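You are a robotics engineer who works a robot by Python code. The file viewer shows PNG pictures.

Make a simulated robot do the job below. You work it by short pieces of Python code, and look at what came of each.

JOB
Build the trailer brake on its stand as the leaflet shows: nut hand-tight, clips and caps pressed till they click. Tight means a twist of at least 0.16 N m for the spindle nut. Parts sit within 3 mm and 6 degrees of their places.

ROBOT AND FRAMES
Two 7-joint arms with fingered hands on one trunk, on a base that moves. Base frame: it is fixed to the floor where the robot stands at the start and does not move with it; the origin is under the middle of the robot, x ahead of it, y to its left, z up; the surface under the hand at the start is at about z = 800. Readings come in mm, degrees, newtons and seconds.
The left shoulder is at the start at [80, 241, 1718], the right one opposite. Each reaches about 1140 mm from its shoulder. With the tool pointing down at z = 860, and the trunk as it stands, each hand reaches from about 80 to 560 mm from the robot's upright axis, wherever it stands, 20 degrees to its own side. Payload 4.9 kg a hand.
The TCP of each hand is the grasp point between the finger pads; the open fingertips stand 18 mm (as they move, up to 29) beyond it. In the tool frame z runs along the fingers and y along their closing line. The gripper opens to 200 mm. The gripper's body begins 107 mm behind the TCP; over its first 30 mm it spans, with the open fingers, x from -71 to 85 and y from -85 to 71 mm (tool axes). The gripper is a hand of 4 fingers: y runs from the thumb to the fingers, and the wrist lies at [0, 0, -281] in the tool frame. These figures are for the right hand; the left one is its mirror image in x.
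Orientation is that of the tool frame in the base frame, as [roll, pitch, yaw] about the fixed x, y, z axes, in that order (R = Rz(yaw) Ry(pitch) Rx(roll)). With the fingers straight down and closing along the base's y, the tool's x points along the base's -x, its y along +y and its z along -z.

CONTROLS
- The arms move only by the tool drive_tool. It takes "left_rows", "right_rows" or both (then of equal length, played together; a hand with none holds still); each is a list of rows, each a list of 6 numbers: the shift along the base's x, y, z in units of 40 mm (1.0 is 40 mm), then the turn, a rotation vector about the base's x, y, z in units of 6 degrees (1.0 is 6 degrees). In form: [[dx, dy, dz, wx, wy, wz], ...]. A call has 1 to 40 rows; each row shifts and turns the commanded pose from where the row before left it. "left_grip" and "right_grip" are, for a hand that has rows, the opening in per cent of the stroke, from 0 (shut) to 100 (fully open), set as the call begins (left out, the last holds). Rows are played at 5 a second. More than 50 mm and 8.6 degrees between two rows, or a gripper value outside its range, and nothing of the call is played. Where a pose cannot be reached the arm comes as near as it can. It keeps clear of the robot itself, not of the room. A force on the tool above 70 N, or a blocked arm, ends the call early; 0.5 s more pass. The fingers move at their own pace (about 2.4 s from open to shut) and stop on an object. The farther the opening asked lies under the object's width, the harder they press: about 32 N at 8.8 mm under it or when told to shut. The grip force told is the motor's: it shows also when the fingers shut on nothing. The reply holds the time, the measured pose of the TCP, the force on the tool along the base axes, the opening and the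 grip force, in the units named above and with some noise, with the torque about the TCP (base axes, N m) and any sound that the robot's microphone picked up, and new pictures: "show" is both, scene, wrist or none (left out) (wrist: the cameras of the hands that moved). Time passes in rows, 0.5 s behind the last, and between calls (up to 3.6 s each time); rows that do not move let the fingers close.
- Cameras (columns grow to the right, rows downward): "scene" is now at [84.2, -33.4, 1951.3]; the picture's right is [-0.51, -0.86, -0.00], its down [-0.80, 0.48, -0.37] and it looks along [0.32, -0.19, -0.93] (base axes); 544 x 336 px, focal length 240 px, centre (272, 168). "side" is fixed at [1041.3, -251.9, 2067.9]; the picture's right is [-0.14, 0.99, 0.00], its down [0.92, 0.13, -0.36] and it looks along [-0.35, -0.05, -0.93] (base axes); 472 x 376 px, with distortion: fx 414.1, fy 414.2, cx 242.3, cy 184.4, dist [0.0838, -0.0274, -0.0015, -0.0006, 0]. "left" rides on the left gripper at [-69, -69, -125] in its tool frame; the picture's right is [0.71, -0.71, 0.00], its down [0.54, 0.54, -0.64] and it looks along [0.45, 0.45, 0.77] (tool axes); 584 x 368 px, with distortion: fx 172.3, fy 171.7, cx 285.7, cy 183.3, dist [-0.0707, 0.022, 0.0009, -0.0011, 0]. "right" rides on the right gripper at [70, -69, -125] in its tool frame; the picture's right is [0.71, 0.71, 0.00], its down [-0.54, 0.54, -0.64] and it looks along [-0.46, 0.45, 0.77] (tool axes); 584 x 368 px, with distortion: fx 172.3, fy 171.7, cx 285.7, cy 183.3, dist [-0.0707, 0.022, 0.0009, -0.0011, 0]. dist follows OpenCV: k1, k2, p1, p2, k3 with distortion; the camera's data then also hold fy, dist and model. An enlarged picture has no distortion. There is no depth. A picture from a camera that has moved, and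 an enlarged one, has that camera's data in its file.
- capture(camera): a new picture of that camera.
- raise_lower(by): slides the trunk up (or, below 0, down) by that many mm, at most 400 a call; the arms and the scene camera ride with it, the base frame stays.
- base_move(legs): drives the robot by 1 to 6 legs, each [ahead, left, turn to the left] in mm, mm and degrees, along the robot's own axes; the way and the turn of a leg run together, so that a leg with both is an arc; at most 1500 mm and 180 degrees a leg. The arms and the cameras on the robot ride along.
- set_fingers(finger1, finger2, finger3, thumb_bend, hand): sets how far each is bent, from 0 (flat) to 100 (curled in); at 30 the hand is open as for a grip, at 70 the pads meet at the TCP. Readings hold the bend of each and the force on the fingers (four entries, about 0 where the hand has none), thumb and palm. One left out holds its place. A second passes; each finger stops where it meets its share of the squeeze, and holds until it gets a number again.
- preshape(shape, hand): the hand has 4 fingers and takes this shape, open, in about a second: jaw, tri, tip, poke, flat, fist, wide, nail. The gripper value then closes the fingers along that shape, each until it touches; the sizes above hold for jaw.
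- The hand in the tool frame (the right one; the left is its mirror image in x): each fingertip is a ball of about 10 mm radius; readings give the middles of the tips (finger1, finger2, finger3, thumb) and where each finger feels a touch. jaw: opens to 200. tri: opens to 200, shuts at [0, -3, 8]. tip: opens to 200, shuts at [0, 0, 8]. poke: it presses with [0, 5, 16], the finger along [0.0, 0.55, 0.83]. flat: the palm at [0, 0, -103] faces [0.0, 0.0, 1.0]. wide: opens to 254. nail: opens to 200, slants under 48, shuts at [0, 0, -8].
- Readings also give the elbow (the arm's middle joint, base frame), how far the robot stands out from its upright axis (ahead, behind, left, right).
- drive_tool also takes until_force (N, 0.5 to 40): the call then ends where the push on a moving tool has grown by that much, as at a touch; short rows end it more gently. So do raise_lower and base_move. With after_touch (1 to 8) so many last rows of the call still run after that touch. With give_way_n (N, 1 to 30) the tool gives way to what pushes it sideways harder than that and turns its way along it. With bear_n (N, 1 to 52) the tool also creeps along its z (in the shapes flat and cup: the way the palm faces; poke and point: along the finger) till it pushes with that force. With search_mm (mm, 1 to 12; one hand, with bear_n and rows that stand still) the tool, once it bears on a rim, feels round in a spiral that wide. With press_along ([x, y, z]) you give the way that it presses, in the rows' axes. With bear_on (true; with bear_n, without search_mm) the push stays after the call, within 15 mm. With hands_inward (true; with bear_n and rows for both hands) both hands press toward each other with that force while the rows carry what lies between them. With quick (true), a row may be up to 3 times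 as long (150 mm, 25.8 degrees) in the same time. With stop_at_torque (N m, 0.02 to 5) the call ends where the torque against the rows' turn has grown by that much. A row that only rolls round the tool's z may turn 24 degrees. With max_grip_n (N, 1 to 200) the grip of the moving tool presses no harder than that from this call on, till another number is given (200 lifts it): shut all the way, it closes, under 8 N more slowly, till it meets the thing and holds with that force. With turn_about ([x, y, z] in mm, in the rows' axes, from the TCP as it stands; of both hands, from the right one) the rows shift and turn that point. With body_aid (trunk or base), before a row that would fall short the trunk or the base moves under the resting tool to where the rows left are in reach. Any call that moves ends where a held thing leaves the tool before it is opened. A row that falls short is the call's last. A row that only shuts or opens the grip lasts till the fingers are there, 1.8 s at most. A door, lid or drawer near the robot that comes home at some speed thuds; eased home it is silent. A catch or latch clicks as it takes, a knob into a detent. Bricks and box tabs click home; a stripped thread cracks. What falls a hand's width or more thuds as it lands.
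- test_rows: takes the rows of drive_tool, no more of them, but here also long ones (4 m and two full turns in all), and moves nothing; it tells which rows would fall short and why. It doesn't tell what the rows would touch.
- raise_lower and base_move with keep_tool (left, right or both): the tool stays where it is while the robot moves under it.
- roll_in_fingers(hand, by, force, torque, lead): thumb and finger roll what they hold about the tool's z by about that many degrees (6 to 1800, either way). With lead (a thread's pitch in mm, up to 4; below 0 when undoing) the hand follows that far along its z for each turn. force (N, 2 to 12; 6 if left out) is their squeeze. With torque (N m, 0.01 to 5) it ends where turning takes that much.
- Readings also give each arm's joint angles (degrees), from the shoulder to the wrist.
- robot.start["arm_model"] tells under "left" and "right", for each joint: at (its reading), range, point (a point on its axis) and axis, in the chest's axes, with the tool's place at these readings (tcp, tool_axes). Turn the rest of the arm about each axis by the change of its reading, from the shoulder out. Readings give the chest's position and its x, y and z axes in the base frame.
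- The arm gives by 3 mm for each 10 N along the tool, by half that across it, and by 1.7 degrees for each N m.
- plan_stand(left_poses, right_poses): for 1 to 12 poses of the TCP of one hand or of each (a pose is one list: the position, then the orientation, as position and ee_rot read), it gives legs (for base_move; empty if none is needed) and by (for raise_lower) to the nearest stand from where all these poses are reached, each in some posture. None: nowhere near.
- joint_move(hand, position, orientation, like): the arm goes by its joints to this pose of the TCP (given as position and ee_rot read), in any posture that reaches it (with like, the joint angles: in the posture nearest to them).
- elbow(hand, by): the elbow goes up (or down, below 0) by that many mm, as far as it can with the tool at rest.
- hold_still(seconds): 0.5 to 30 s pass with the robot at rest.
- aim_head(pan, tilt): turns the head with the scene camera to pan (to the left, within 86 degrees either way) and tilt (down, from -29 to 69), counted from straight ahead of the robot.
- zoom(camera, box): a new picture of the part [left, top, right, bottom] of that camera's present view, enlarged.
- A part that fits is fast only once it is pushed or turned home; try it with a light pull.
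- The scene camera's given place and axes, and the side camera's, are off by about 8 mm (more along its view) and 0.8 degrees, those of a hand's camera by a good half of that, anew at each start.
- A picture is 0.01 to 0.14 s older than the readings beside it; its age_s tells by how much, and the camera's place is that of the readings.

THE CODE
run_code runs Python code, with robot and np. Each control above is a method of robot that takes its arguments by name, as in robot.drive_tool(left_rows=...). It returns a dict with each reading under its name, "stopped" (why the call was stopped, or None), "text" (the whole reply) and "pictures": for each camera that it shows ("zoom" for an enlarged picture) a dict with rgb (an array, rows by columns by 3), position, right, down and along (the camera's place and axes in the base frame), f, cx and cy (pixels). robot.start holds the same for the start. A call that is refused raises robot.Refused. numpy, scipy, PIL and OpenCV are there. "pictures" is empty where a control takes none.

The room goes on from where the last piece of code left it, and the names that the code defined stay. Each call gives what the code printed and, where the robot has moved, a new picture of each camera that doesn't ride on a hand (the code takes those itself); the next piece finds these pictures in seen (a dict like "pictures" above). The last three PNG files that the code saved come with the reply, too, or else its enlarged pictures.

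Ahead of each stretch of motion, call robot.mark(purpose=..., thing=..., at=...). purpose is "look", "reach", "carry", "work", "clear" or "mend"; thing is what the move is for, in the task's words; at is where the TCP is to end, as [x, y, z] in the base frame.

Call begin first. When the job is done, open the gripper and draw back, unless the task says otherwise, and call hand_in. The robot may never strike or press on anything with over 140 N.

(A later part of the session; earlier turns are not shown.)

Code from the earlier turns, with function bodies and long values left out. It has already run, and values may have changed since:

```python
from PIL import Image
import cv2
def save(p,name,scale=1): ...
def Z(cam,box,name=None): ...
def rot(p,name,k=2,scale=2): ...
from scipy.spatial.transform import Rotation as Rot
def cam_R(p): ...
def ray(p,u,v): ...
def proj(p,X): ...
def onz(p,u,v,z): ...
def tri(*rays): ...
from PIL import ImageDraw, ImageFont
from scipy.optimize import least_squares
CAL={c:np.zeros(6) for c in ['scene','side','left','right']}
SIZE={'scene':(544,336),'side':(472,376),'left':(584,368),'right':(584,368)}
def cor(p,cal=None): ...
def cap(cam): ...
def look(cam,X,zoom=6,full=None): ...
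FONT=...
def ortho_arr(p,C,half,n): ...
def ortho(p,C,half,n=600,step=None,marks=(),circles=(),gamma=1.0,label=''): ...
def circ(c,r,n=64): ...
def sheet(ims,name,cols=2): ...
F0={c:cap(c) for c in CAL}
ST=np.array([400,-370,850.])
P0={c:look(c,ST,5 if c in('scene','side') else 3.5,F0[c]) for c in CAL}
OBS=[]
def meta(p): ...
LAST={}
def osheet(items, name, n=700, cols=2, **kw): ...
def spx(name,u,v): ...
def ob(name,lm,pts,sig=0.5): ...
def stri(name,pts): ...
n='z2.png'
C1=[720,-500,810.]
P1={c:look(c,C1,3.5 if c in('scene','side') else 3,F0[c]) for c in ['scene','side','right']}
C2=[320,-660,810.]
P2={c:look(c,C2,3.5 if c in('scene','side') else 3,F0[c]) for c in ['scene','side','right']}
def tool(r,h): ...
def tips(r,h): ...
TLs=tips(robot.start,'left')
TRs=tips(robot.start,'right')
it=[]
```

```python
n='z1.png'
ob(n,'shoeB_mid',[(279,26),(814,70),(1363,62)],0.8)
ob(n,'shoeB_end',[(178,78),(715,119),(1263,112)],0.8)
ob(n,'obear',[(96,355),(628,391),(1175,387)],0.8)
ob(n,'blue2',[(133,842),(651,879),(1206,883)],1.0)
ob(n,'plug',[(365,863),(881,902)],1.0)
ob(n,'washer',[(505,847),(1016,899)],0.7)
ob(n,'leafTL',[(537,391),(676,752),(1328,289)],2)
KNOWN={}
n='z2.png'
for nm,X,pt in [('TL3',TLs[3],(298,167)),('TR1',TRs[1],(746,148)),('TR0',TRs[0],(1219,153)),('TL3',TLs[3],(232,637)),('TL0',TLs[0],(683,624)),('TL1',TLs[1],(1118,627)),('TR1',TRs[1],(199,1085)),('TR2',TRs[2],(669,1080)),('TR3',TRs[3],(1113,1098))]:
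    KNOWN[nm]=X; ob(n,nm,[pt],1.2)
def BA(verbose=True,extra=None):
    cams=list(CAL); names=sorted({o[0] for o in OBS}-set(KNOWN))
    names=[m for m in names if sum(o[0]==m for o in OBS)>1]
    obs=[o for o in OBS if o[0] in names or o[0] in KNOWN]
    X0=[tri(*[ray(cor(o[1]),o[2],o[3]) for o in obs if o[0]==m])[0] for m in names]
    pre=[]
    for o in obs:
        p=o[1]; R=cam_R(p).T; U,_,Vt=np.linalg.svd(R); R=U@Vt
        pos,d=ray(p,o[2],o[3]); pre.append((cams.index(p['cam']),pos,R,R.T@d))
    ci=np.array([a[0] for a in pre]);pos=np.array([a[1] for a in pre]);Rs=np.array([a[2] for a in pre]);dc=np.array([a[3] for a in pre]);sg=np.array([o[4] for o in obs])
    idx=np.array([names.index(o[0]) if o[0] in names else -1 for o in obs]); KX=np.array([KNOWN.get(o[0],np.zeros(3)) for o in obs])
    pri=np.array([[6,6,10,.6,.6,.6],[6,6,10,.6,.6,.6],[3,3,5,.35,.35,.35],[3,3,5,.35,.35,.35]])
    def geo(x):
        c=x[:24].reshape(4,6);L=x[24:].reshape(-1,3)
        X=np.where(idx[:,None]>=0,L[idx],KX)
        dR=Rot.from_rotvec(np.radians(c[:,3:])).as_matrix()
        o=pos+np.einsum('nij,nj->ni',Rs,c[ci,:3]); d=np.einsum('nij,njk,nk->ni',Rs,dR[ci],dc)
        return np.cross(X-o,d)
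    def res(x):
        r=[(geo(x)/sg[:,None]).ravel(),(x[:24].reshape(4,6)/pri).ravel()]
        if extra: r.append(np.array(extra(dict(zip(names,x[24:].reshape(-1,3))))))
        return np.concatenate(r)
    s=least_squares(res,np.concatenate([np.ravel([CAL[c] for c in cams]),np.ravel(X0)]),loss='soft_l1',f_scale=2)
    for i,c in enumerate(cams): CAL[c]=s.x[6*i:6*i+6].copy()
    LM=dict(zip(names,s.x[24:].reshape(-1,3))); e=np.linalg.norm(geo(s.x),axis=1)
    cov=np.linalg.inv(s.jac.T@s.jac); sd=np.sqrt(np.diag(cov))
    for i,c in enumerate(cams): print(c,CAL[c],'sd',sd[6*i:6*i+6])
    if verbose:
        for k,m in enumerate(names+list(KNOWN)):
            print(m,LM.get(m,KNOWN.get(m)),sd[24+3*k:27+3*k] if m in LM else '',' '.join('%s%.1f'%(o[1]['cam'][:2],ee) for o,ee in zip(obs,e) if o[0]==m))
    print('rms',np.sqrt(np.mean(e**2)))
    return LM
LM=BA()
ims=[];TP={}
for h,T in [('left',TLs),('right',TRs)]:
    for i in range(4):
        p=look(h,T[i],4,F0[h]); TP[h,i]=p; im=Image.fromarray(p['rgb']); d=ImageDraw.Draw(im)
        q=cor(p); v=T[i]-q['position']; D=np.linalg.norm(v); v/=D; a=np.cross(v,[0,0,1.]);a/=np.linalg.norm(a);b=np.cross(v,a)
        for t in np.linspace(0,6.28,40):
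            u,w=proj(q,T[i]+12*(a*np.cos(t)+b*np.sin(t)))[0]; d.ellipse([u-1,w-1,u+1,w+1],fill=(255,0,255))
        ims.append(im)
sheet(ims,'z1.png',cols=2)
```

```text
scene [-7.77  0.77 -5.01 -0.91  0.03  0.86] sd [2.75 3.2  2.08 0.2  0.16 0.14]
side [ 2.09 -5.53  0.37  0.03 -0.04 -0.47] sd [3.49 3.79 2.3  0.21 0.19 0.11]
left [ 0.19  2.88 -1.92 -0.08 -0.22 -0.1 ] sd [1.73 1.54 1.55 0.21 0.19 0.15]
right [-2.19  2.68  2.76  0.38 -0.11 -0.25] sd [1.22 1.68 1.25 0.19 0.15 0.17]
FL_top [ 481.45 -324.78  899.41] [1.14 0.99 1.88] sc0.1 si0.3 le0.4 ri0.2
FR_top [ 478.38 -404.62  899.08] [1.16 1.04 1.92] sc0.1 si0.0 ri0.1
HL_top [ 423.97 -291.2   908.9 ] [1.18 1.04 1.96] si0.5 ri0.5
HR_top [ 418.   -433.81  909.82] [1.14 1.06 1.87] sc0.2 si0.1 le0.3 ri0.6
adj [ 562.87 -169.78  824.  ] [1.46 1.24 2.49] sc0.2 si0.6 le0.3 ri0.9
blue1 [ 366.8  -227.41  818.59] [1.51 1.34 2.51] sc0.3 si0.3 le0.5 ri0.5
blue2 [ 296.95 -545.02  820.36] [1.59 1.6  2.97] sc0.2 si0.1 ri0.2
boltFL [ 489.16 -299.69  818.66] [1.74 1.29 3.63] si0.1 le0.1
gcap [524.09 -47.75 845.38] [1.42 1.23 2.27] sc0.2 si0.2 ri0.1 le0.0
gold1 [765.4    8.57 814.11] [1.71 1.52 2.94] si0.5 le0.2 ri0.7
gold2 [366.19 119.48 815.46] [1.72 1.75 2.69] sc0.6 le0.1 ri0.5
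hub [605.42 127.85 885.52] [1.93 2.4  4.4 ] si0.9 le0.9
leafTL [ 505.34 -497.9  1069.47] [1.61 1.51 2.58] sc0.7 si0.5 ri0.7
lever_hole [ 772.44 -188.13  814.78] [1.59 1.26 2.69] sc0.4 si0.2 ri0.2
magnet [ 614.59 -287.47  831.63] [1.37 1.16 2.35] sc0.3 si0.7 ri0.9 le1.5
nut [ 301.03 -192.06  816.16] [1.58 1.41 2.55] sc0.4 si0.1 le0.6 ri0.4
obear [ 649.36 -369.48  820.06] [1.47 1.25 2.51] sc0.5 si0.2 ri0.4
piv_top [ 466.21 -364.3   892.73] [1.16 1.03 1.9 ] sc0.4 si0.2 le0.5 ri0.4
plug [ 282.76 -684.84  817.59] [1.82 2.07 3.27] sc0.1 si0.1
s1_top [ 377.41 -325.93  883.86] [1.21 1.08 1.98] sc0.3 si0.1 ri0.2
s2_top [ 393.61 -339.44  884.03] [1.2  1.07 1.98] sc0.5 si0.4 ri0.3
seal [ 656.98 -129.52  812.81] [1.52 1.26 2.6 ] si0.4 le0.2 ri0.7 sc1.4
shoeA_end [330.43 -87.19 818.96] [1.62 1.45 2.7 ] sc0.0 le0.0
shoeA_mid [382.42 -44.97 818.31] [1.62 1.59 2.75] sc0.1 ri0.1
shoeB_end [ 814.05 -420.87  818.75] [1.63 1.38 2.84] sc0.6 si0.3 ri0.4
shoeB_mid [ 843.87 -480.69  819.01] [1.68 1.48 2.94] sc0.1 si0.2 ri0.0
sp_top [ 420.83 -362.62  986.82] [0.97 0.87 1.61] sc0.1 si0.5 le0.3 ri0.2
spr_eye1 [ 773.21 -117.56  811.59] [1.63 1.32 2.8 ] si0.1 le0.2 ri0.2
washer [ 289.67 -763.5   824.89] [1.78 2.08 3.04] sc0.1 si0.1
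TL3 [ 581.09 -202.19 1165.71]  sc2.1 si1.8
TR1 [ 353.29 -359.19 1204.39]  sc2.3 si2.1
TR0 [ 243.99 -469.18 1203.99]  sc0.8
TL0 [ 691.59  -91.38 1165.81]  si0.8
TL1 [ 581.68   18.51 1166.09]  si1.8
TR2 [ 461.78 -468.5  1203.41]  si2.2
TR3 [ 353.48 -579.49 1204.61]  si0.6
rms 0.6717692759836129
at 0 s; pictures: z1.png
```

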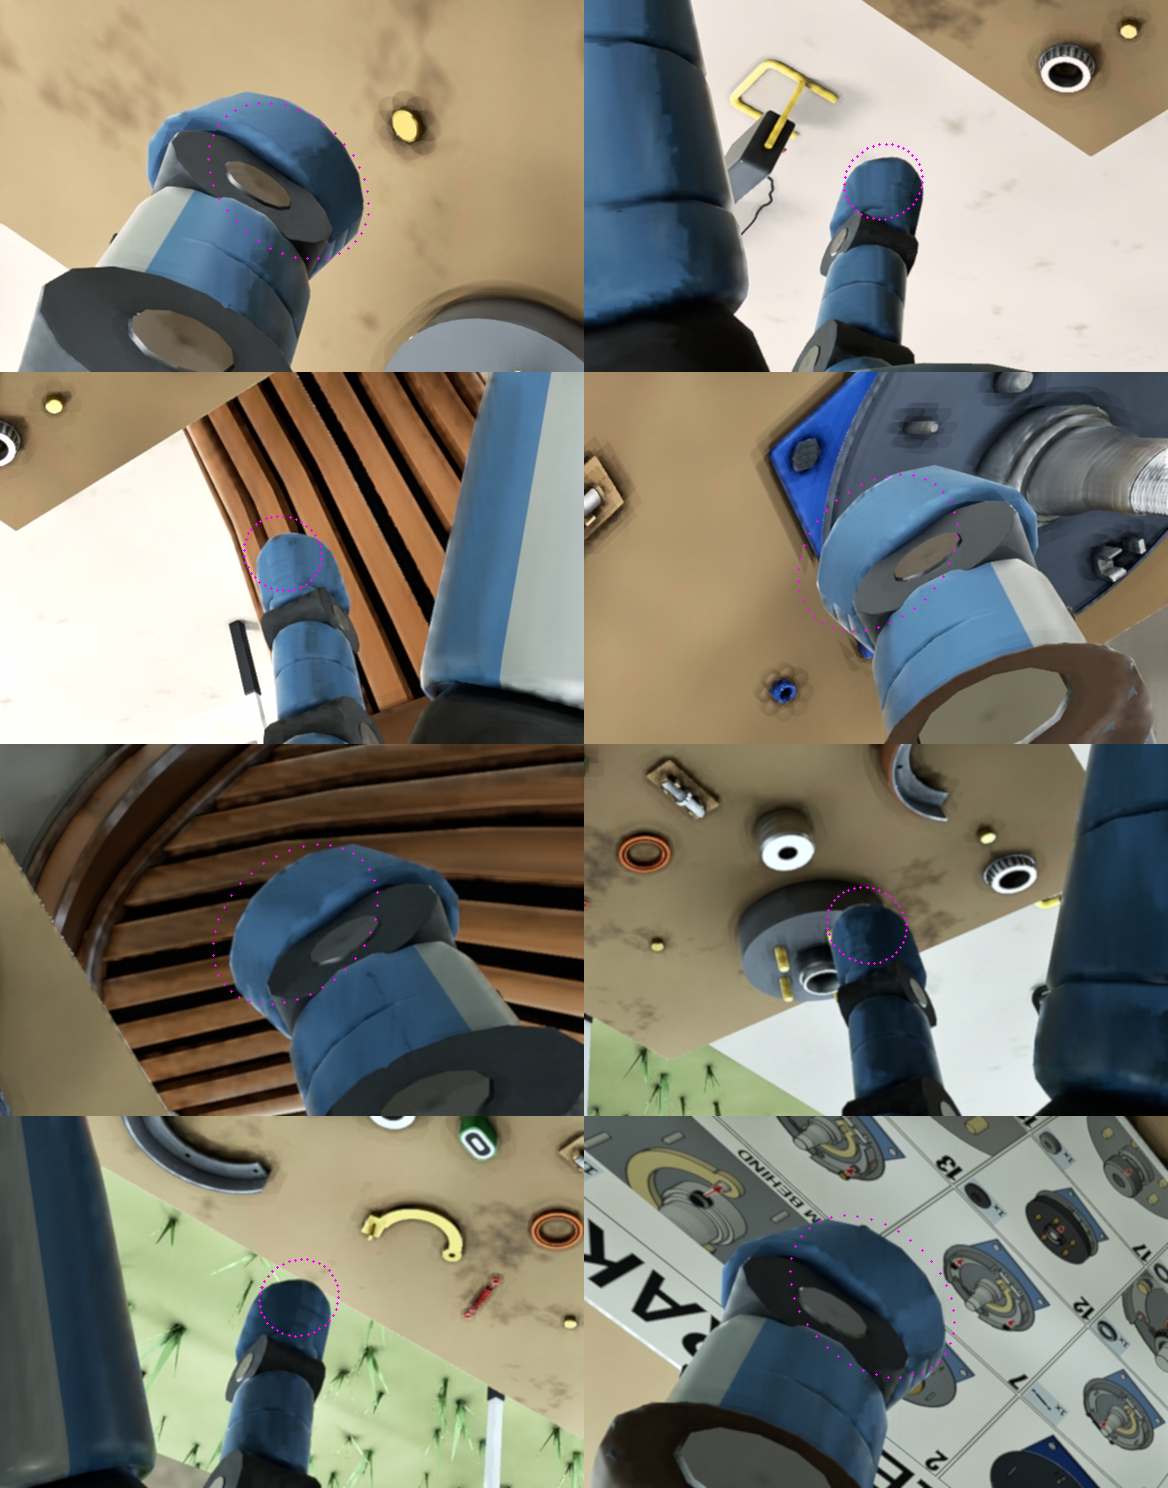

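```python
ps=look('scene',[400,-600,900],4,F0['scene']); pr=look('right',[400,-560,900],2.5,F0['right'])
osheet([(ps,[420,-620,810],200),(pr,[420,-620,810],200)],'z1.png',n=800)
OBS[:]=[(o[0],o[1],o[2],o[3],3.0 if o[0] in KNOWN else o[4]) for o in OBS]
LM=BA(False)
for k in ['sp_top','leafTL','spr_eye1','lever_hole']: print(k,LM[k])
p=cap('right'); r=robot.zoom(camera='right',box=[330,0,584,160]); save(r['pictures']['zoom'],'z2.png',1.5)
```

```text
scene [-7.04  0.98 -4.47 -0.94  0.01  0.87] sd [3.29 3.45 3.5  0.21 0.19 0.18]
side [ 0.34 -5.29  0.55  0.03  0.04 -0.49] sd [3.8  4.12 3.97 0.22 0.2  0.17]
left [ 0.43  2.39 -1.17 -0.1  -0.23 -0.12] sd [1.9  1.79 2.06 0.21 0.21 0.19]
right [-2.28  1.62  3.12  0.38 -0.08 -0.21] sd [1.57 2.05 1.81 0.2  0.18 0.19]
rms 0.7189662943164192
sp_top [ 420.39 -362.77  985.59]
leafTL [ 504.99 -498.25 1068.14]
spr_eye1 [ 773.04 -117.37  810.14]
lever_hole [ 772.23 -188.06  813.33]
at 0 s; pictures: z1.png, z2.png
```

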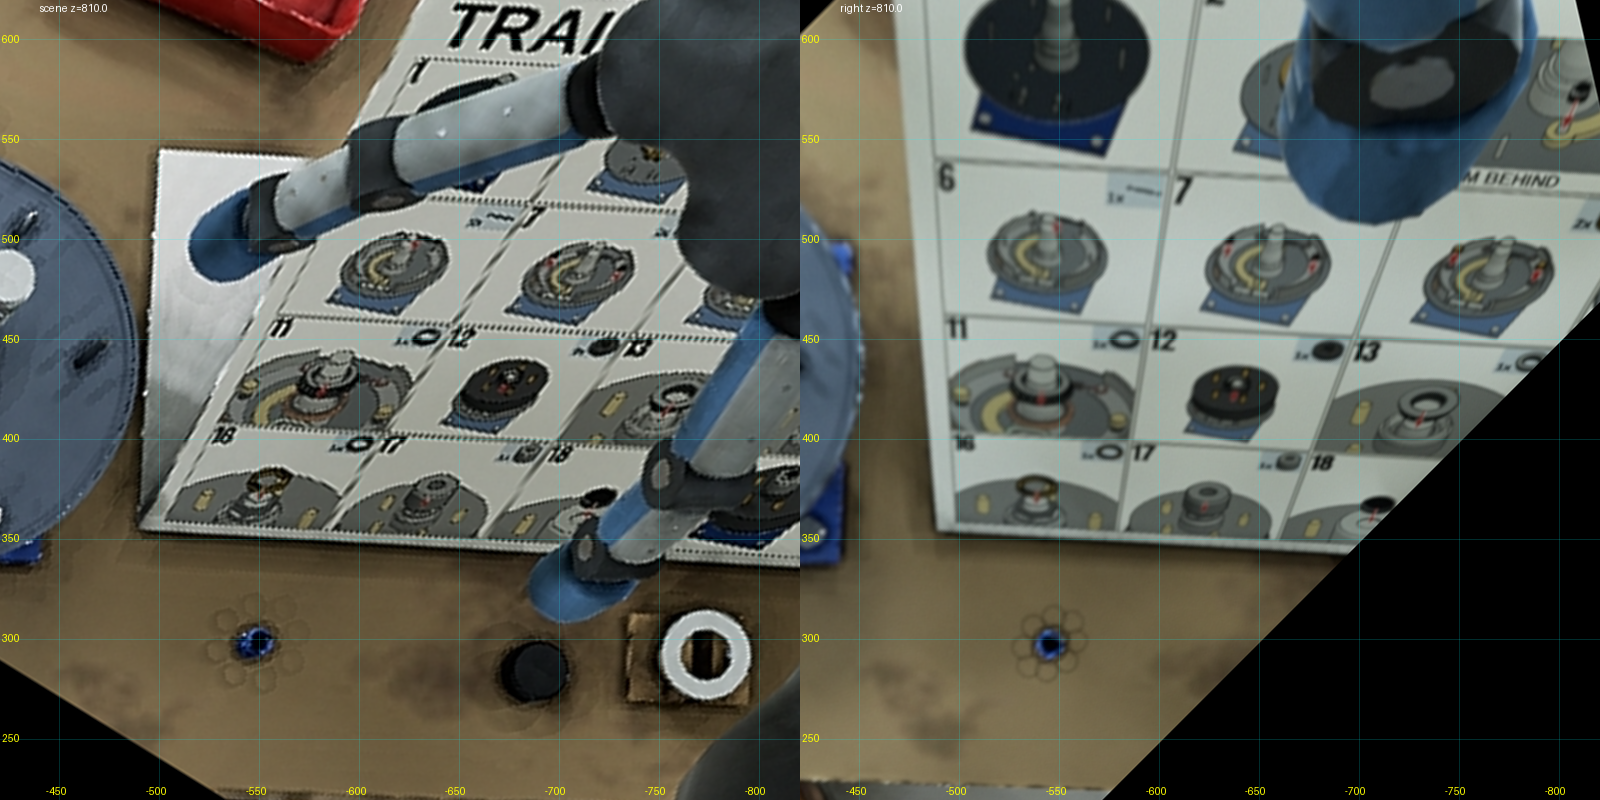

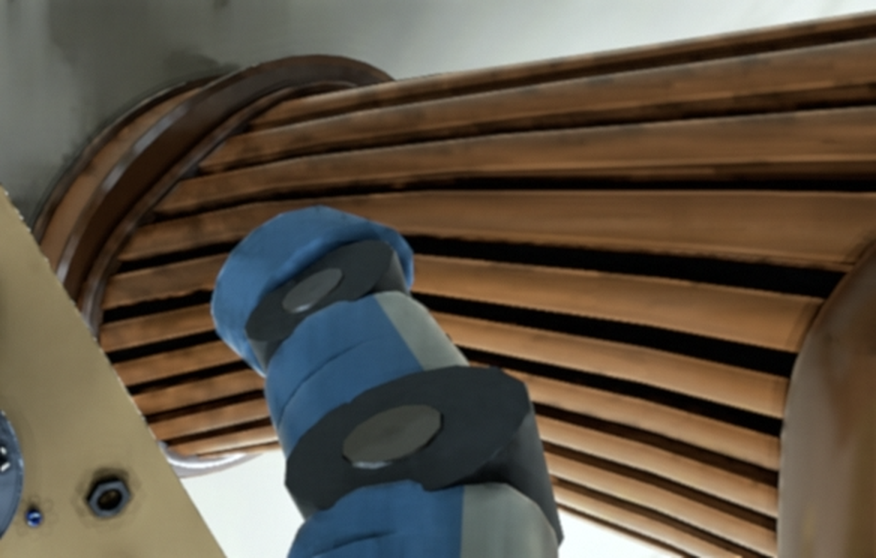

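```python
n='z1.png'
pts={'11':[(276,313),(945,314)],'16b':[(165,519),(957,522)],'12':[(451,329),(1149,324)],'13':[(630,337),(1354,336)],'7':[(531,201),(1173,173)]}
LP={k:stri(n,v) for k,v in pts.items()}
for k in LP: print(k,LP[k])
A=np.array([LP[k][0] for k in LP]+[LM['leafTL']]); c=A.mean(0); _,_,Vt=np.linalg.svd(A-c); Ln=Vt[2]*np.sign(Vt[2][2])
Lu=np.cross([0,0,1.],Ln); Lu/=np.linalg.norm(Lu); Lu*=-np.sign(Lu[1]); Lv=np.cross(Ln,Lu); Lv*=np.sign(Lv[2])
print(Ln,Lu,Lv); L0=LP['11'][0]
for k in LP: print(k,(LP[k][0]-L0)@Lu,(LP[k][0]-L0)@Lv,(LP[k][0]-L0)@Ln)
PW=(LP['13'][0]-L0)@Lu/2; PH=-(LP['16b'][0]-L0)@Lv/2
print(PW,PH)
def panel(cam,k,W=760,full=None,zoom=6):
    r,cn=divmod(k-1,5); O=L0+Lu*PW*cn+Lv*PH*(2-r); C=O+Lu*PW/2-Lv*PH/2
    p=look(cam,C,zoom,full); q=cor(p); H=int(W*(PH+8)/(PW+8))
    gu,gv=np.meshgrid(np.linspace(-4,PW+4,W),np.linspace(-4,PH+4,H))
    X=O+gu.reshape(-1,1)*Lu-gv.reshape(-1,1)*Lv; uv=proj(q,X).astype(np.float32)
    a=cv2.remap(p['rgb'],uv[:,0].reshape(H,W),uv[:,1].reshape(H,W),cv2.INTER_CUBIC)
    return Image.fromarray((255*(a/255.)**0.8).astype(np.uint8))
sheet([panel('right',k) for k in (1,6,7,8)],'z1.png')
sheet([panel('right',k) for k in (11,12,13,16)],'z2.png')
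sheet([panel('right',k,zoom=z) for k,z in ((17,6),(18,6),(3,4),(4,3))],'z3.png')
```

```text
11 (array([ 423.15, -502.8 ,  927.86]), [0.3838874238677527, 0.38388742386767016])
16b (array([ 357.32, -499.26,  816.86]), [0.3463650867364503, 0.34636508673649335])
12 (array([ 417.83, -581.95,  927.12]), [1.187778116511008, 1.1877781165108963])
13 (array([ 413.05, -660.94,  929.14]), [0.6901119637101467, 0.6901119637101694])
7 (array([ 451.27, -583.76,  985.52]), [0.6706274480237242, 0.6706274480237783])
[-0.86  0.05  0.51] [-0.06 -1.    0.  ] [ 0.5  -0.03  0.86]
11 0.0 0.0 0.0
16b 0.6534977286649172 -129.09436403024398 0.7802875955569002
12 79.3258809205101 -0.7744055338474338 -0.1445650506605897
13 158.4632783172002 1.100129497829296 0.6646298372389334
7 79.0077559978767 66.54210088636216 0.47908124300099714
79.2316391586001 64.54718201512199
at 0 s; pictures: z1.png, z2.png, z3.png
```

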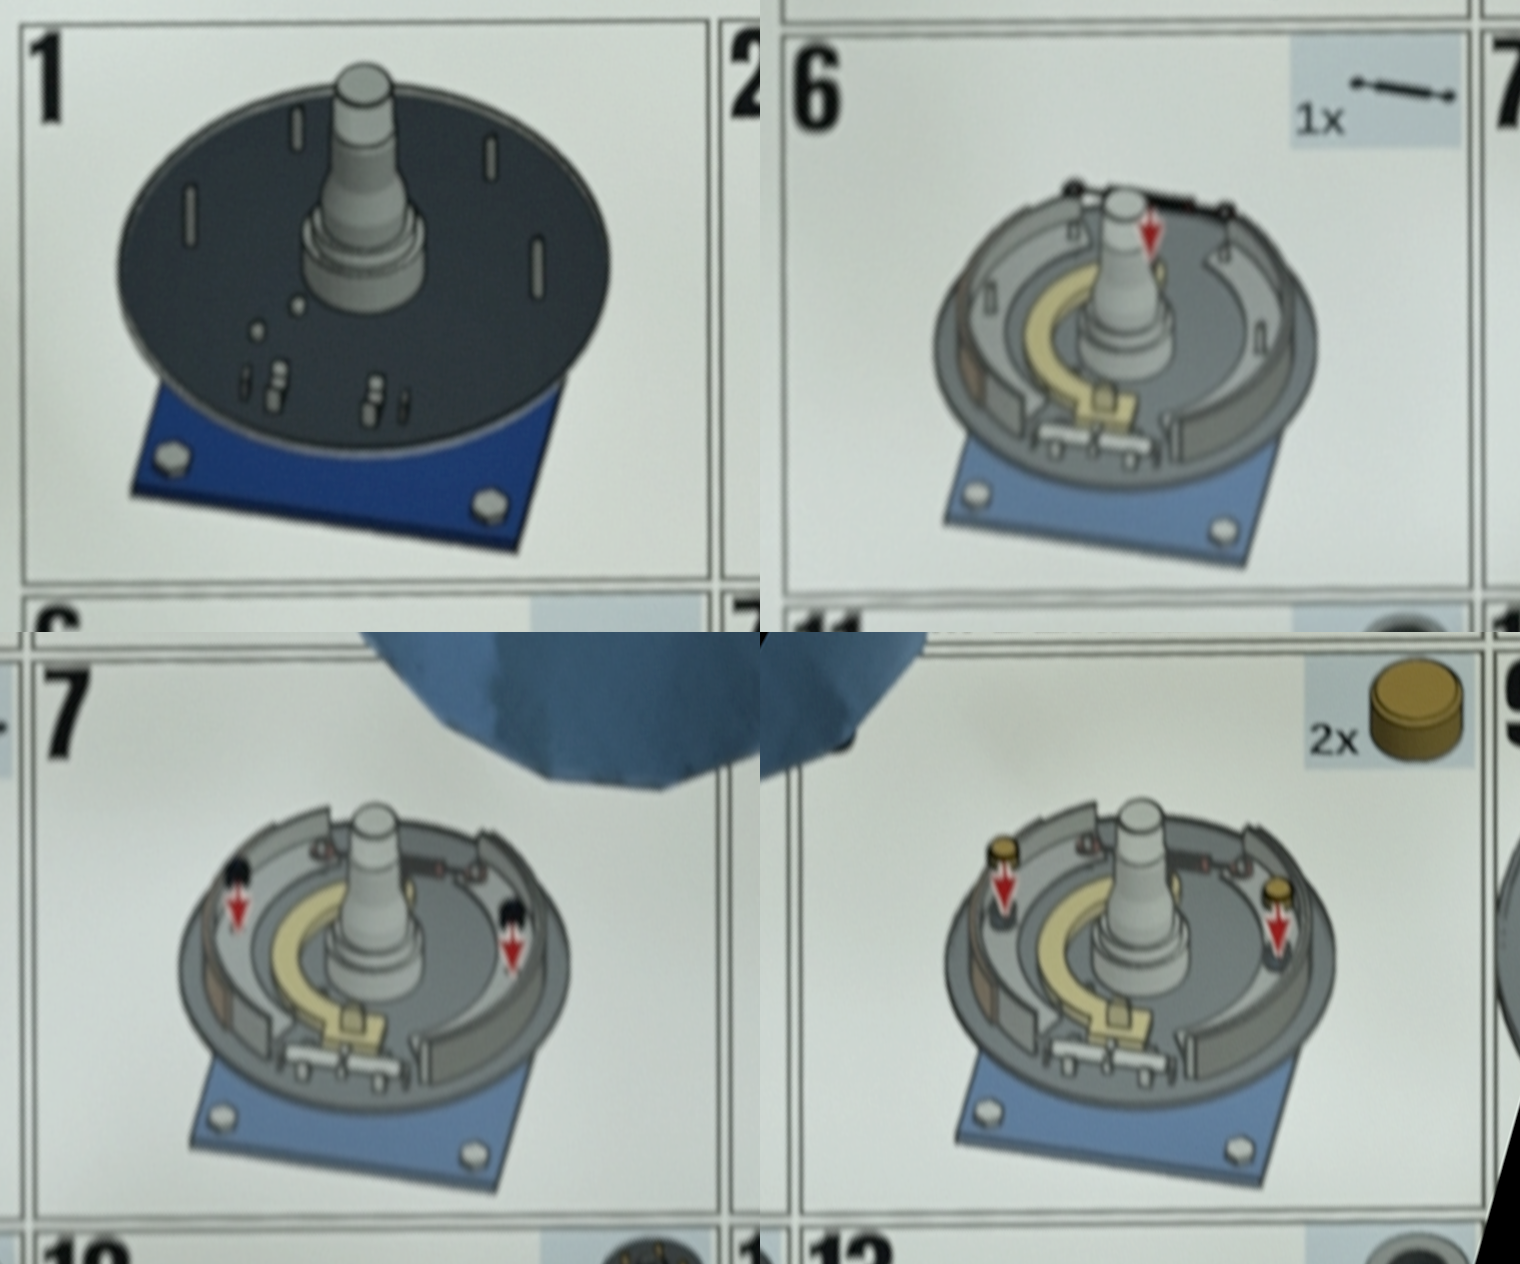

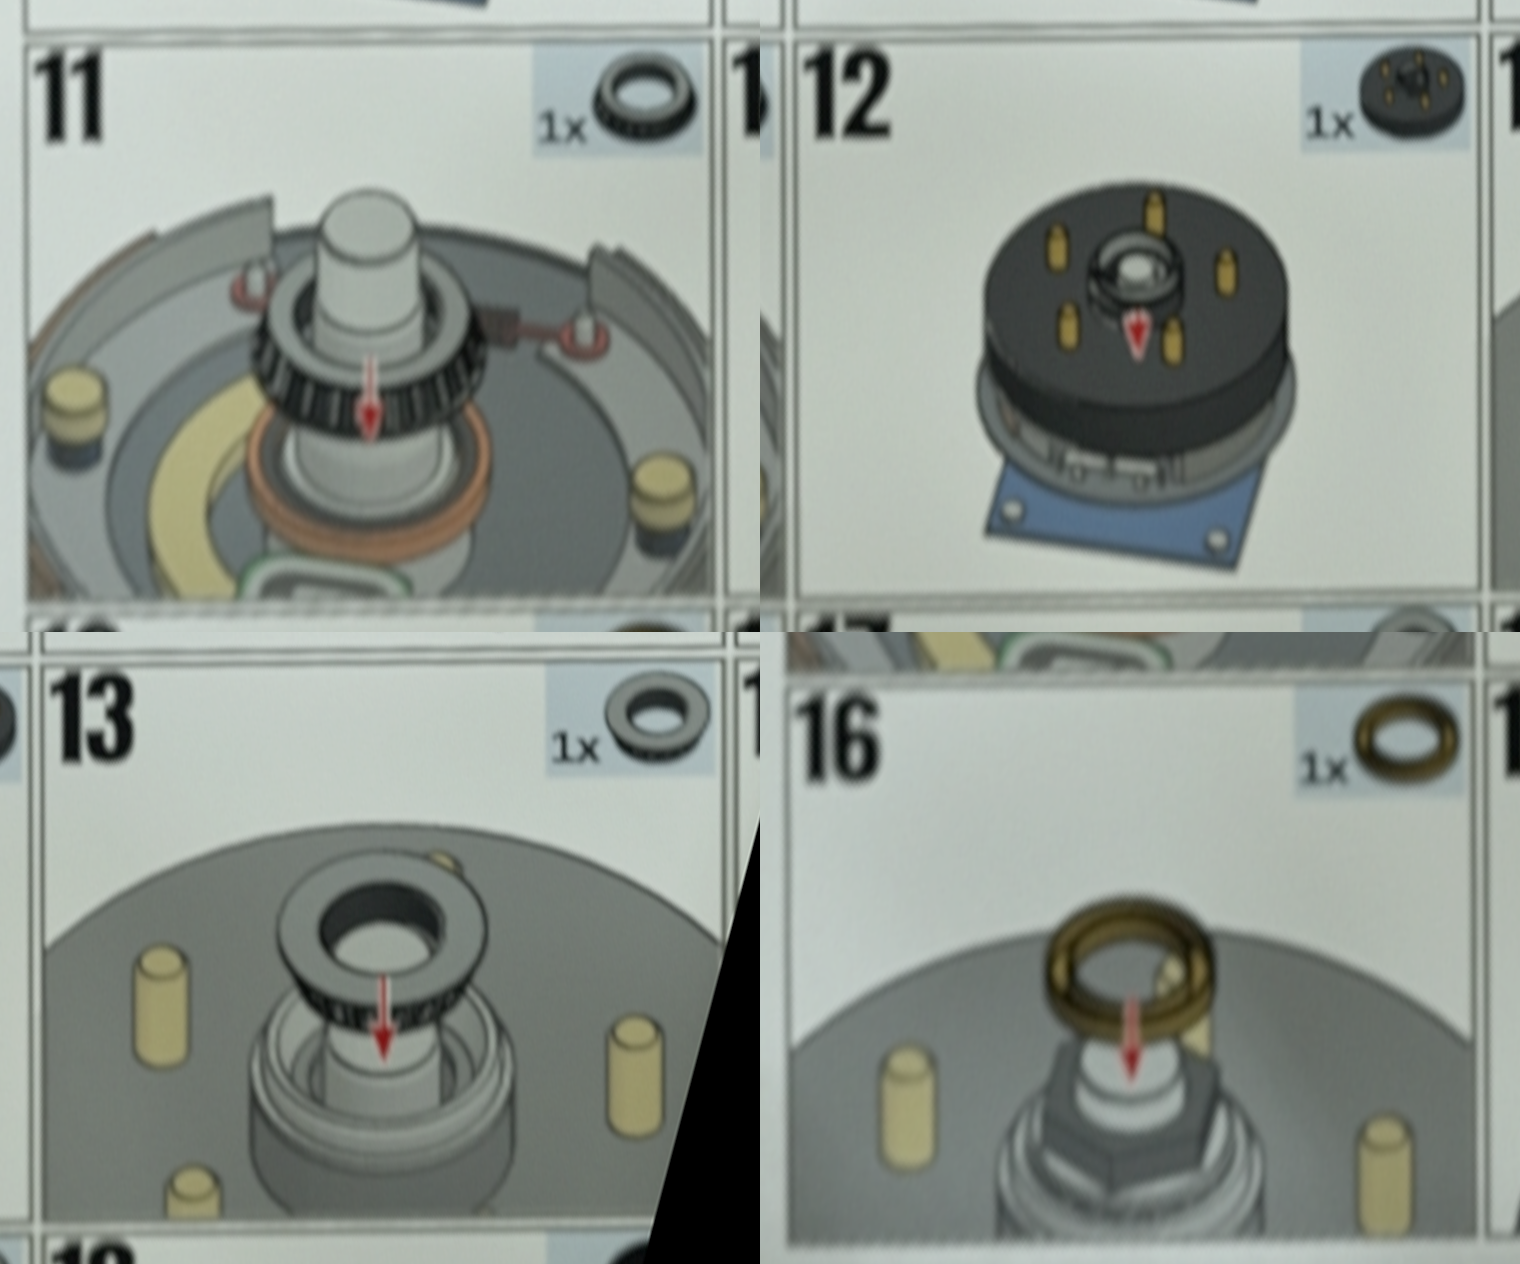

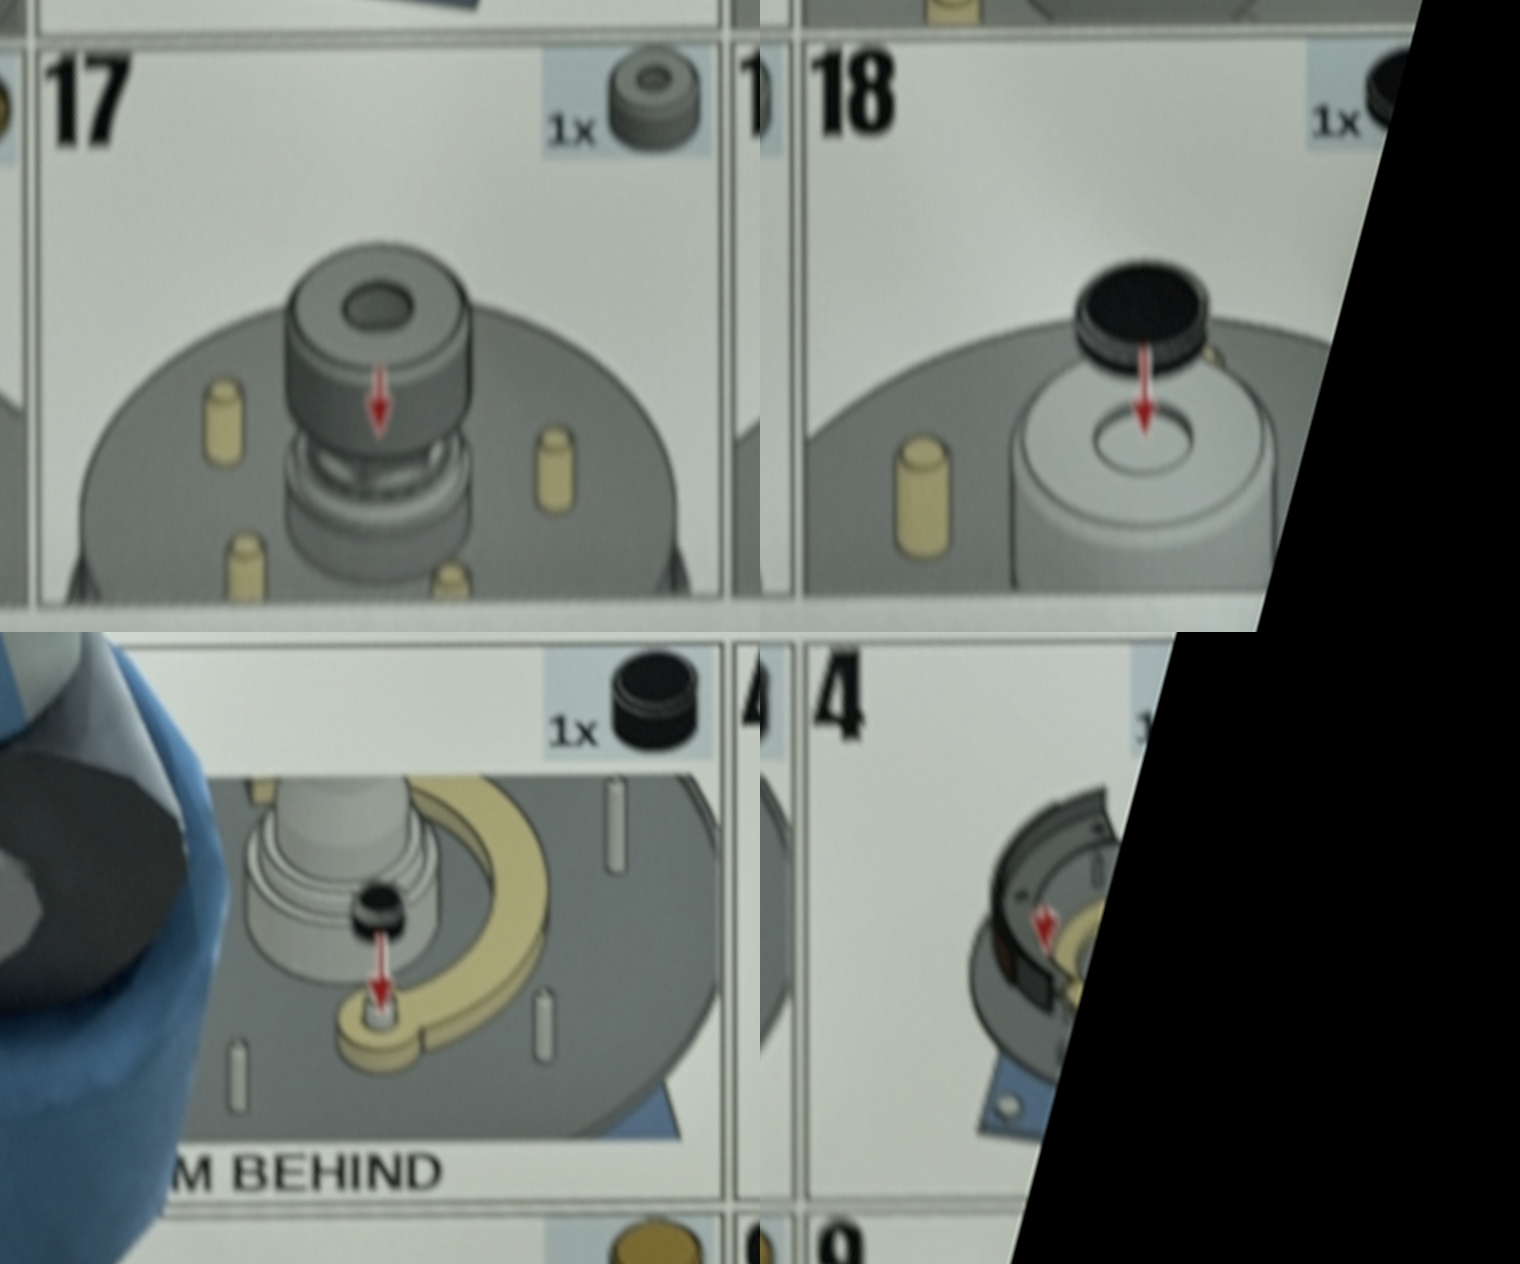

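```python
def P(x,y,z,psi): return [x,y,z,180,0,((psi+180)%360)-180]
print(robot.plan_stand(right_poses=[P(797,-285,835,105),P(372,-360,900,-2),P(420,-363,1080,45)])['text'])
print(robot.plan_stand(right_poses=[P(797,-285,835,105),P(865,-480,835,90),P(815,-108,815,105),P(290,-763,830,90),P(297,-545,820,90),P(420,-363,1080,45)])['text'])
print(robot.plan_stand(left_poses=[P(605,128,880,90),P(420,-363,1100,0),P(765,9,815,90),P(382,-45,830,90)])['text'])
C=[775,-240,813]
PL={c:look(c,C,6,F0[c]) for c in ['scene','side','right']}
osheet([(PL[c],C,70) for c in PL],'z1.png',n=700,gamma=1.2)
```

```text
legs: []
by: -400.0
legs: [[0.0, 0.0, 15.0]]
by: -500.0
legs: [[75.0, -75.0, 0.0]]
by: -400.0
at 0 s; pictures: scene, side, z1.png
```

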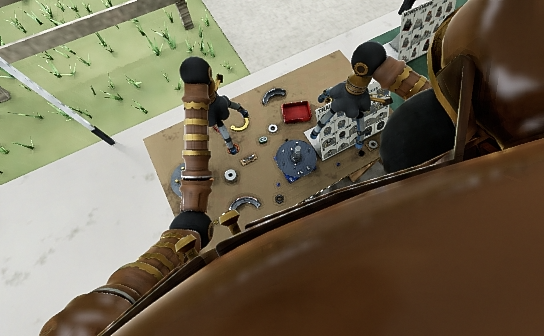

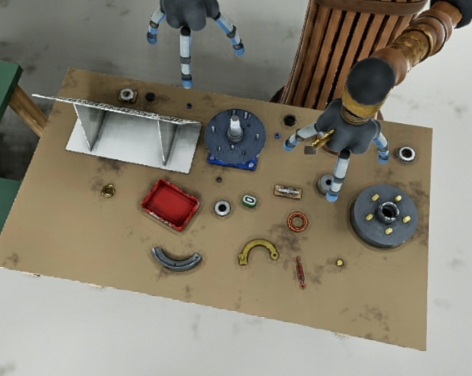

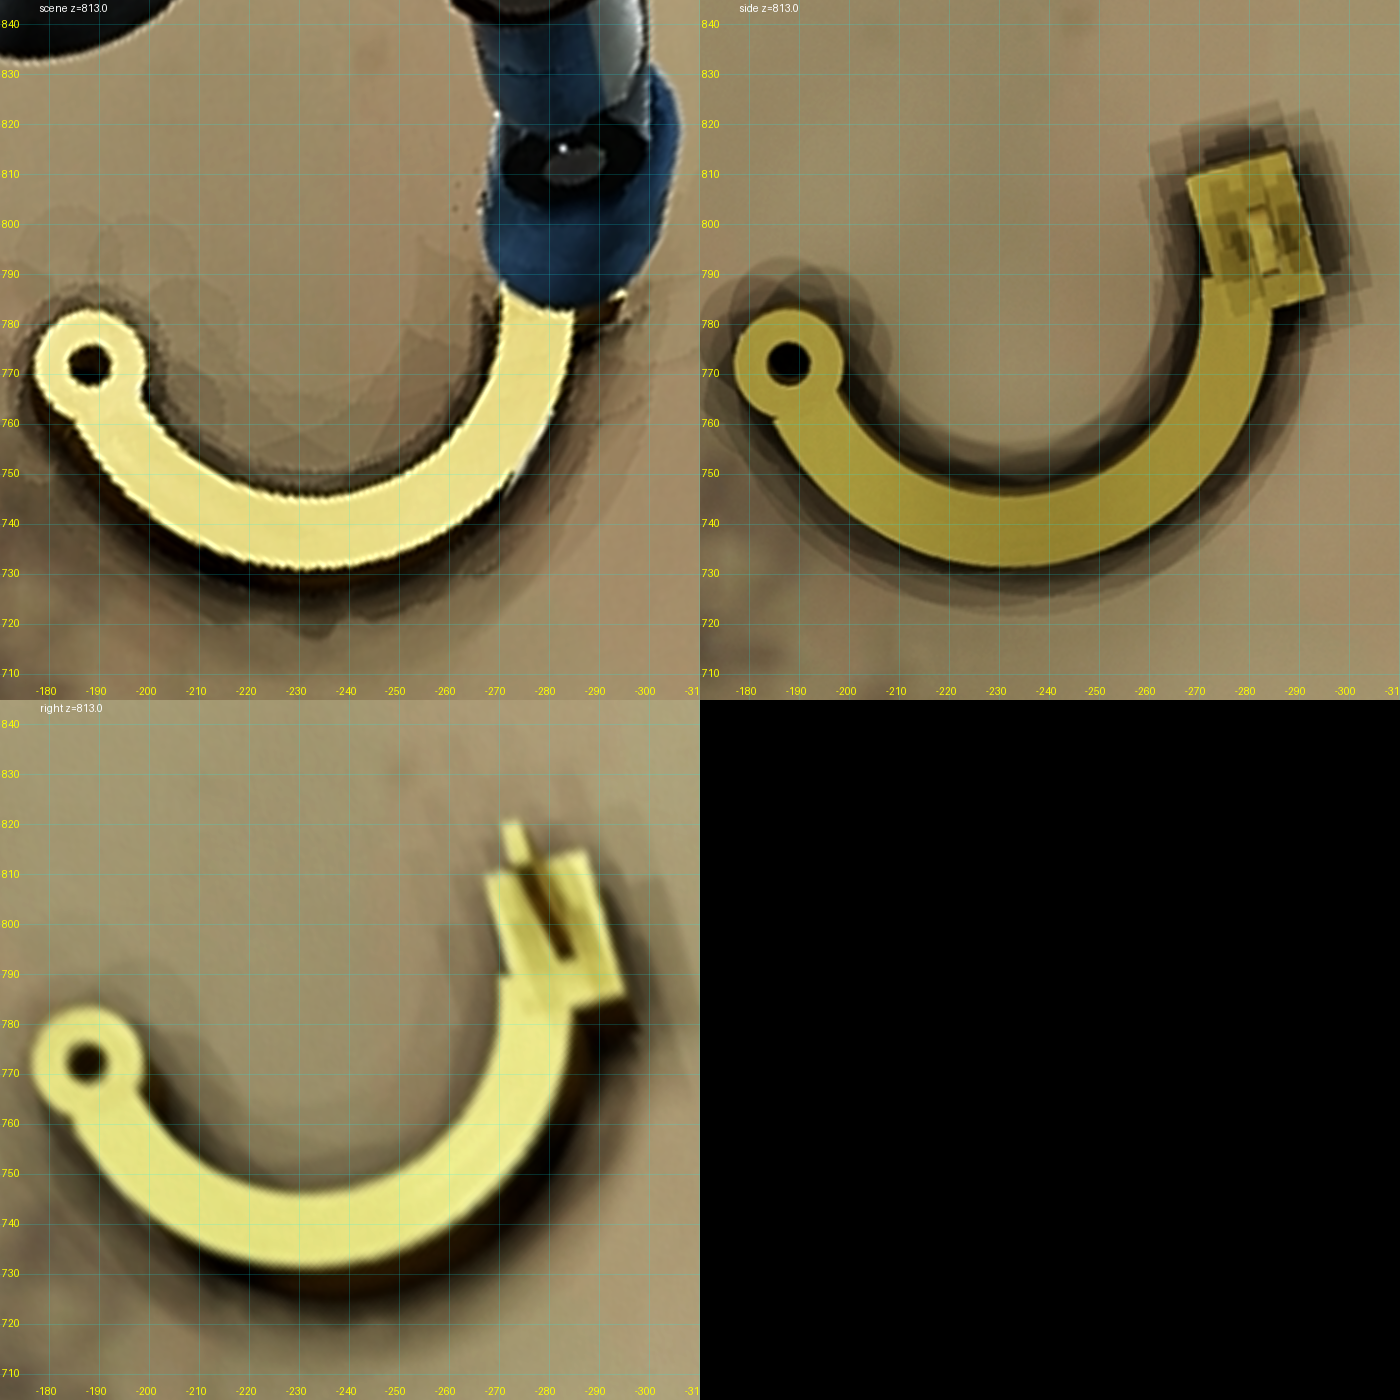

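```python
S={'r':robot.start}
def RY(psi,tilt=None):
    R=Rot.from_euler('xyz',[180,0,psi],degrees=True)
    if tilt is not None: R=Rot.from_rotvec(np.radians(tilt))*R
    return R
def pose(h,r=None):
    r=r or S['r']; return np.array(r[h+'_position'],float),Rot.from_euler('xyz',r[h+'_ee_rot'],degrees=True)
def yaw(h,r=None): 
    m=pose(h,r)[1].as_matrix(); return np.degrees(np.arctan2(m[1,0],m[0,0]))
def dense(p0,R0,wps,rnd=40):
    Ps=[np.array(p0,float)]+[np.array(w[0],float) for w in wps]; Rs=[R0]
    for w in wps: Rs.append(Rs[-1] if len(w)<2 or w[1] is None else (w[1] if isinstance(w[1],Rot) else RY(w[1])))
    pts=[];par=[]
    n=len(Ps)
    def lin(s):
        i=min(int(s),n-2); return Ps[i]+(Ps[i+1]-Ps[i])*(s-i)
    L=[max(np.linalg.norm(Ps[i+1]-Ps[i]),1e-6) for i in range(n-1)]
    ss=np.linspace(0,n-1,200*(n-1)+1); out=np.array([lin(s) for s in ss])
    for i in range(1,n-1):
        d=min(rnd,L[i-1]*0.45,L[i]*0.45); a=i-d/L[i-1]; b=i+d/L[i]; m=(ss>a)&(ss<b)
        t=np.where(ss[m]<i,0.5*(ss[m]-a)/(i-a),0.5+0.5*(ss[m]-i)/(b-i))[:,None]
        out[m]=(1-t)**2*lin(a)+2*t*(1-t)*Ps[i]+t**2*lin(b)
    rv=[(Rs[i+1]*Rs[i].inv()).as_rotvec() for i in range(n-1)]
    def rot(s):
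        i=min(int(s),n-2); return Rot.from_rotvec(rv[i]*(s-i))*Rs[i]
    w=np.array([np.degrees(np.linalg.norm(rv[min(int(s),n-2)]))/200 for s in ss[:-1]])
    return ss,out,rot,w
def mkrows(h,wps,v=40,w=7.5,N=None,rnd=40,start=None):
    p0,R0=start or pose(h); ss,out,rot,dw=dense(p0,R0,wps,rnd)
    e=np.maximum(np.linalg.norm(np.diff(out,axis=0),axis=1)/v,dw/w)+1e-9; E=np.concatenate([[0],np.cumsum(e)])
    def prof(N):
        k=np.arange(N)+0.5; ramp=min(2.5,N/2); s=np.minimum(1,np.minimum(k,N-k)/ramp+0.05); return s
    if N is None:
        N=1
        while prof(N).sum()/prof(N).max()<E[-1]: N+=1
    s=prof(N); c=np.concatenate([[0],np.cumsum(s)])/s.sum()*E[-1]; sp=np.interp(c,E,ss)
    Pp=np.stack([np.interp(sp,ss,out[:,j]) for j in range(3)],1); Rr=[rot(x) for x in sp]
    return [list(map(float,np.r_[(Pp[i+1]-Pp[i])/40,np.degrees((Rr[i+1]*Rr[i].inv()).as_rotvec())/6])) for i in range(N)]
def brief(r,hs=('left','right')):
    S['r']=r if 'left_position' in r else S['r']
    if r.get('stopped'): print('STOPPED:',r['stopped'])
    known=('time','left_','right_','trunk','robot x','stands','chest','head pan')
    for l in r['text'].split('\n'):
        if not l.startswith(known): print('  >',l)
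    for h in hs:
        print('t=%.1f'%r['time'],h,r[h+'_position'],r[h+'_ee_rot'],'F',r[h+'_ft_force'],'T',r[h+'_ft_torque'],'w',r[h+'_grip_width'],'g',r[h+'_gripper_force'])
        print('    bend',r[h+'_bend'],'ff',r[h+'_finger forces'],'tips',r[h+'_fingertips'],'j',r[h+'_joint angles'],'el',r[h+'_elbow'])
    return r
def plan(left=None,right=None,v=40,w=7.5,rnd=40):
    W={h:x for h,x in (('left',left),('right',right)) if x}
    N=max(len(mkrows(h,x,v,w,rnd=rnd)) for h,x in W.items())
    return {h+'_rows':mkrows(h,x,v,w,N,rnd) for h,x in W.items()}
def test(**k):
    a=plan(**k); print(len(list(a.values())[0]),'rows:',robot.test_rows(**a)['text'])
def go(left=None,right=None,v=40,w=7.5,rnd=40,lg=None,rg=None,**kw):
    a=plan(left,right,v,w,rnd)
    if lg is not None: a['left_grip']=lg
    if rg is not None: a['right_grip']=rg
    n=len(a.get('left_rows',a.get('right_rows')))
    assert n<=40,n
    return brief(robot.drive_tool(**a,**kw),[h for h in('left','right') if h+'_rows' in a])
test(left=[([394,-40,1010],22.4)],right=[([520,-370,1170],190),([660,-260,1080],199.7)])
```

```text
24 rows: right hand would fall short: row 17, 18, 19, 20, 21, 22, 23, 24 (row 17: joint 1 at its end (1 is at the shoulder); short by 11.0 mm and 1.0 degrees; another posture of the arm reaches the last pose; with body_aid the robot looks for a place from which the rows are in reach)
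left fingertips at the last pose, as now bent (base frame): [[290.0, -80.0, 1001.0], [434.0, -140.0, 1001.0], [494.0, 4.0, 1001.0], [350.0, 63.0, 1001.0]]
right fingertips at the last pose, as now bent (base frame): [[556.0, -296.0, 1072.0], [622.0, -157.0, 1071.0], [761.0, -223.0, 1072.0], [696.0, -363.0, 1072.0]]
at 0 s; pictures: scene, side
```

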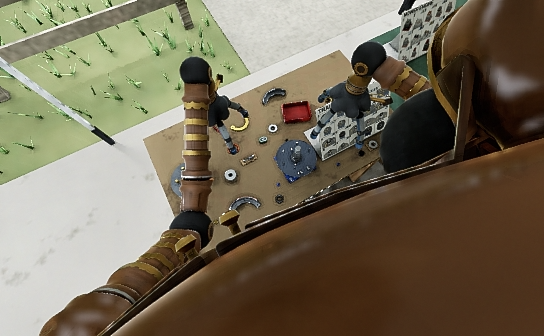

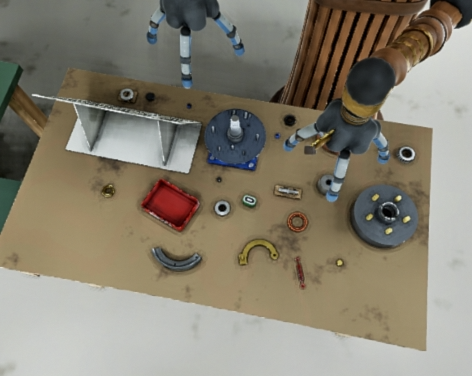

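```python
AM=robot.start['arm_model']
def fk(h,q,chest=None):
    m=AM[h]; R=np.eye(3); t=np.zeros(3); pts=[]
    for i in range(7):
        p=np.array(m['point'][i]); a=np.array(m['axis'][i]); a=a/np.linalg.norm(a); pts.append(R@p+t)
        Ri=Rot.from_rotvec(a*np.radians(q[i]-m['at'][i])).as_matrix(); t=t+R@(p-Ri@p); R=R@Ri
    c=np.array(chest if chest is not None else S['r']['chest position']); A=np.array(S['r']['chest axes']).T
    return c+A@(R@np.array(m['tcp'])+t),Rot.from_matrix(A@R@np.array(m['tool_axes']).T),c+np.array(pts)@A.T
def ik(h,pos,R,q0,chest=None,wq=0.02):
    lo,hi=np.array(AM[h]['range']).T
    def f(q):
        p,Rq,_=fk(h,q,chest); return np.r_[p-pos,np.degrees((Rq*R.inv()).as_rotvec())*5,wq*(q-q0)*np.array([1,1,1,1,1,1,0.1])]
    s=least_squares(f,np.clip(q0,lo+3,hi-3),bounds=(lo+2,hi-2)); return s.x,np.linalg.norm(s.fun[:6]),fk(h,s.x,chest)[2][3]
np.set_printoptions(precision=1)
q0=np.array(S['r']['right_joint angles']); print(fk('right',q0)[0])
for like in ([40,45,-60,95,-50,-80,-60],[30,40,-45,95,-30,-90,-60],[50,55,-70,95,-50,-80,-60]):
    q,e,el=ik('right',np.array([620,-290,1180.]),RY(199.7),np.array(like,float)); print(q,e,el)
q1=ik('right',np.array([620,-290,1180.]),RY(199.7),np.array([40,45,-60,95,-50,-80,-60.]))[0]
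for t in np.linspace(0,1,9):
    p,R,pts=fk('right',q0+(q1-q0)*t); print(p,R.as_matrix()[:,2]*100,pts[3])
ch=np.array([2.1,-1.8,1318.7])
for nm,pos,psi in [('hover',[620,-290,1180],199.7),('lever',[785,-240,835],199.7),('stand',[410,-355,905],92.5),('standhi',[410,-355,1060],92.5),('shoeB',[858,-480,845],135),('spring',[815,-108,815],105),('washer',[290,-763,835],90),('blue2',[297,-545,825],90)]:
    print(nm,*ik('right',np.array(pos,float),RY(psi),np.array([55,75,-80,95,-70,-80,0.]),ch))
```

```text
[ 351.7 -468.9 1211.2]
[  54.9   28.5  -65.8  103.2   28.2 -113.   -89.8] 0.016183597547519503 [ 242.6 -405.5 1332.9]
[  54.9   28.5  -65.8  103.2   28.2 -113.   -89.8] 0.016827931443421026 [ 242.6 -405.5 1332.9]
[  54.9   28.5  -65.8  103.2   28.2 -113.   -89.8] 0.012116131405529446 [ 242.6 -405.6 1333. ]
[ 351.7 -468.9 1211.2] [  -0.1    0.  -100. ] [ -43.4 -592.7 1467.8]
[ 273.2 -367.5 1118. ] [-14.2  21.9 -96.5] [ -95.8 -498.6 1394.9]
[ 257.5 -236.1 1076.5] [-18.9  41.9 -88.8] [-101.9 -395.6 1337.6]
[ 300.7 -118.7 1079.3] [-17.4  55.5 -81.3] [ -63.9 -305.9 1297.4]
[ 380.7  -44.9 1110.1] [-12.8  61.3 -78. ] [   6.3 -247.4 1274.8]
[ 471.3  -26.5 1148.6] [ -6.7  59.  -80.5] [  90.8 -230.8 1268.8]
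[ 551.8  -63.8 1177.7] [ -0.5  47.9 -87.8] [ 169.5 -257.4 1277.9]
[ 606.5 -153.3 1187.7] [  3.1  27.7 -96. ] [ 224.3 -320.2 1299.9]
[ 620. -290. 1180.] [   0.   -0. -100.] [ 242.6 -405.5 1332.9]
hover [  54.1   85.3  -67.2  110.2   93.5 -113.   -53.9] 0.01442790885577647 [ 372.9 -580.3 1297. ]
lever [  22.6   43.5  -39.2   74.9   27.4 -109.1  -92.1] 0.009378082496995604 [ 396.  -343.6 1015.6]
stand [ 105.   -40.7  -74.4  144.7  -46.9 -113.   -66.7] 53.725573752927524 [192.   22.5 971.3]
standhi [105.  -64.  -95.9 145.  -86.3 -98.6 -70.8] 124.10711703742895 [ 224.5  138.8 1125.4]
shoeB [ 23.5  58.4 -19.2  40.2  16.4 -96.8 -56.2] 0.01706380485345275 [ 453.5 -388.1 1116.6]
spring [   7.8   47.9  -36.7   62.3   27.  -102.5    9.9] 0.011269682838802746 [ 434.3 -264.3 1042.7]
washer [ 105.    26.1  -47.6  101.7   22.  -113.   -49.7] 43.73819160772537 [  52.4 -462.7  928.5]
blue2 [ 105.   -16.7  -45.1  135.5  -14.1 -113.   -68.8] 58.64015483549905 [ 134.5 -151.2  881. ]
at 0 s; pictures: none, as the robot has not moved
```

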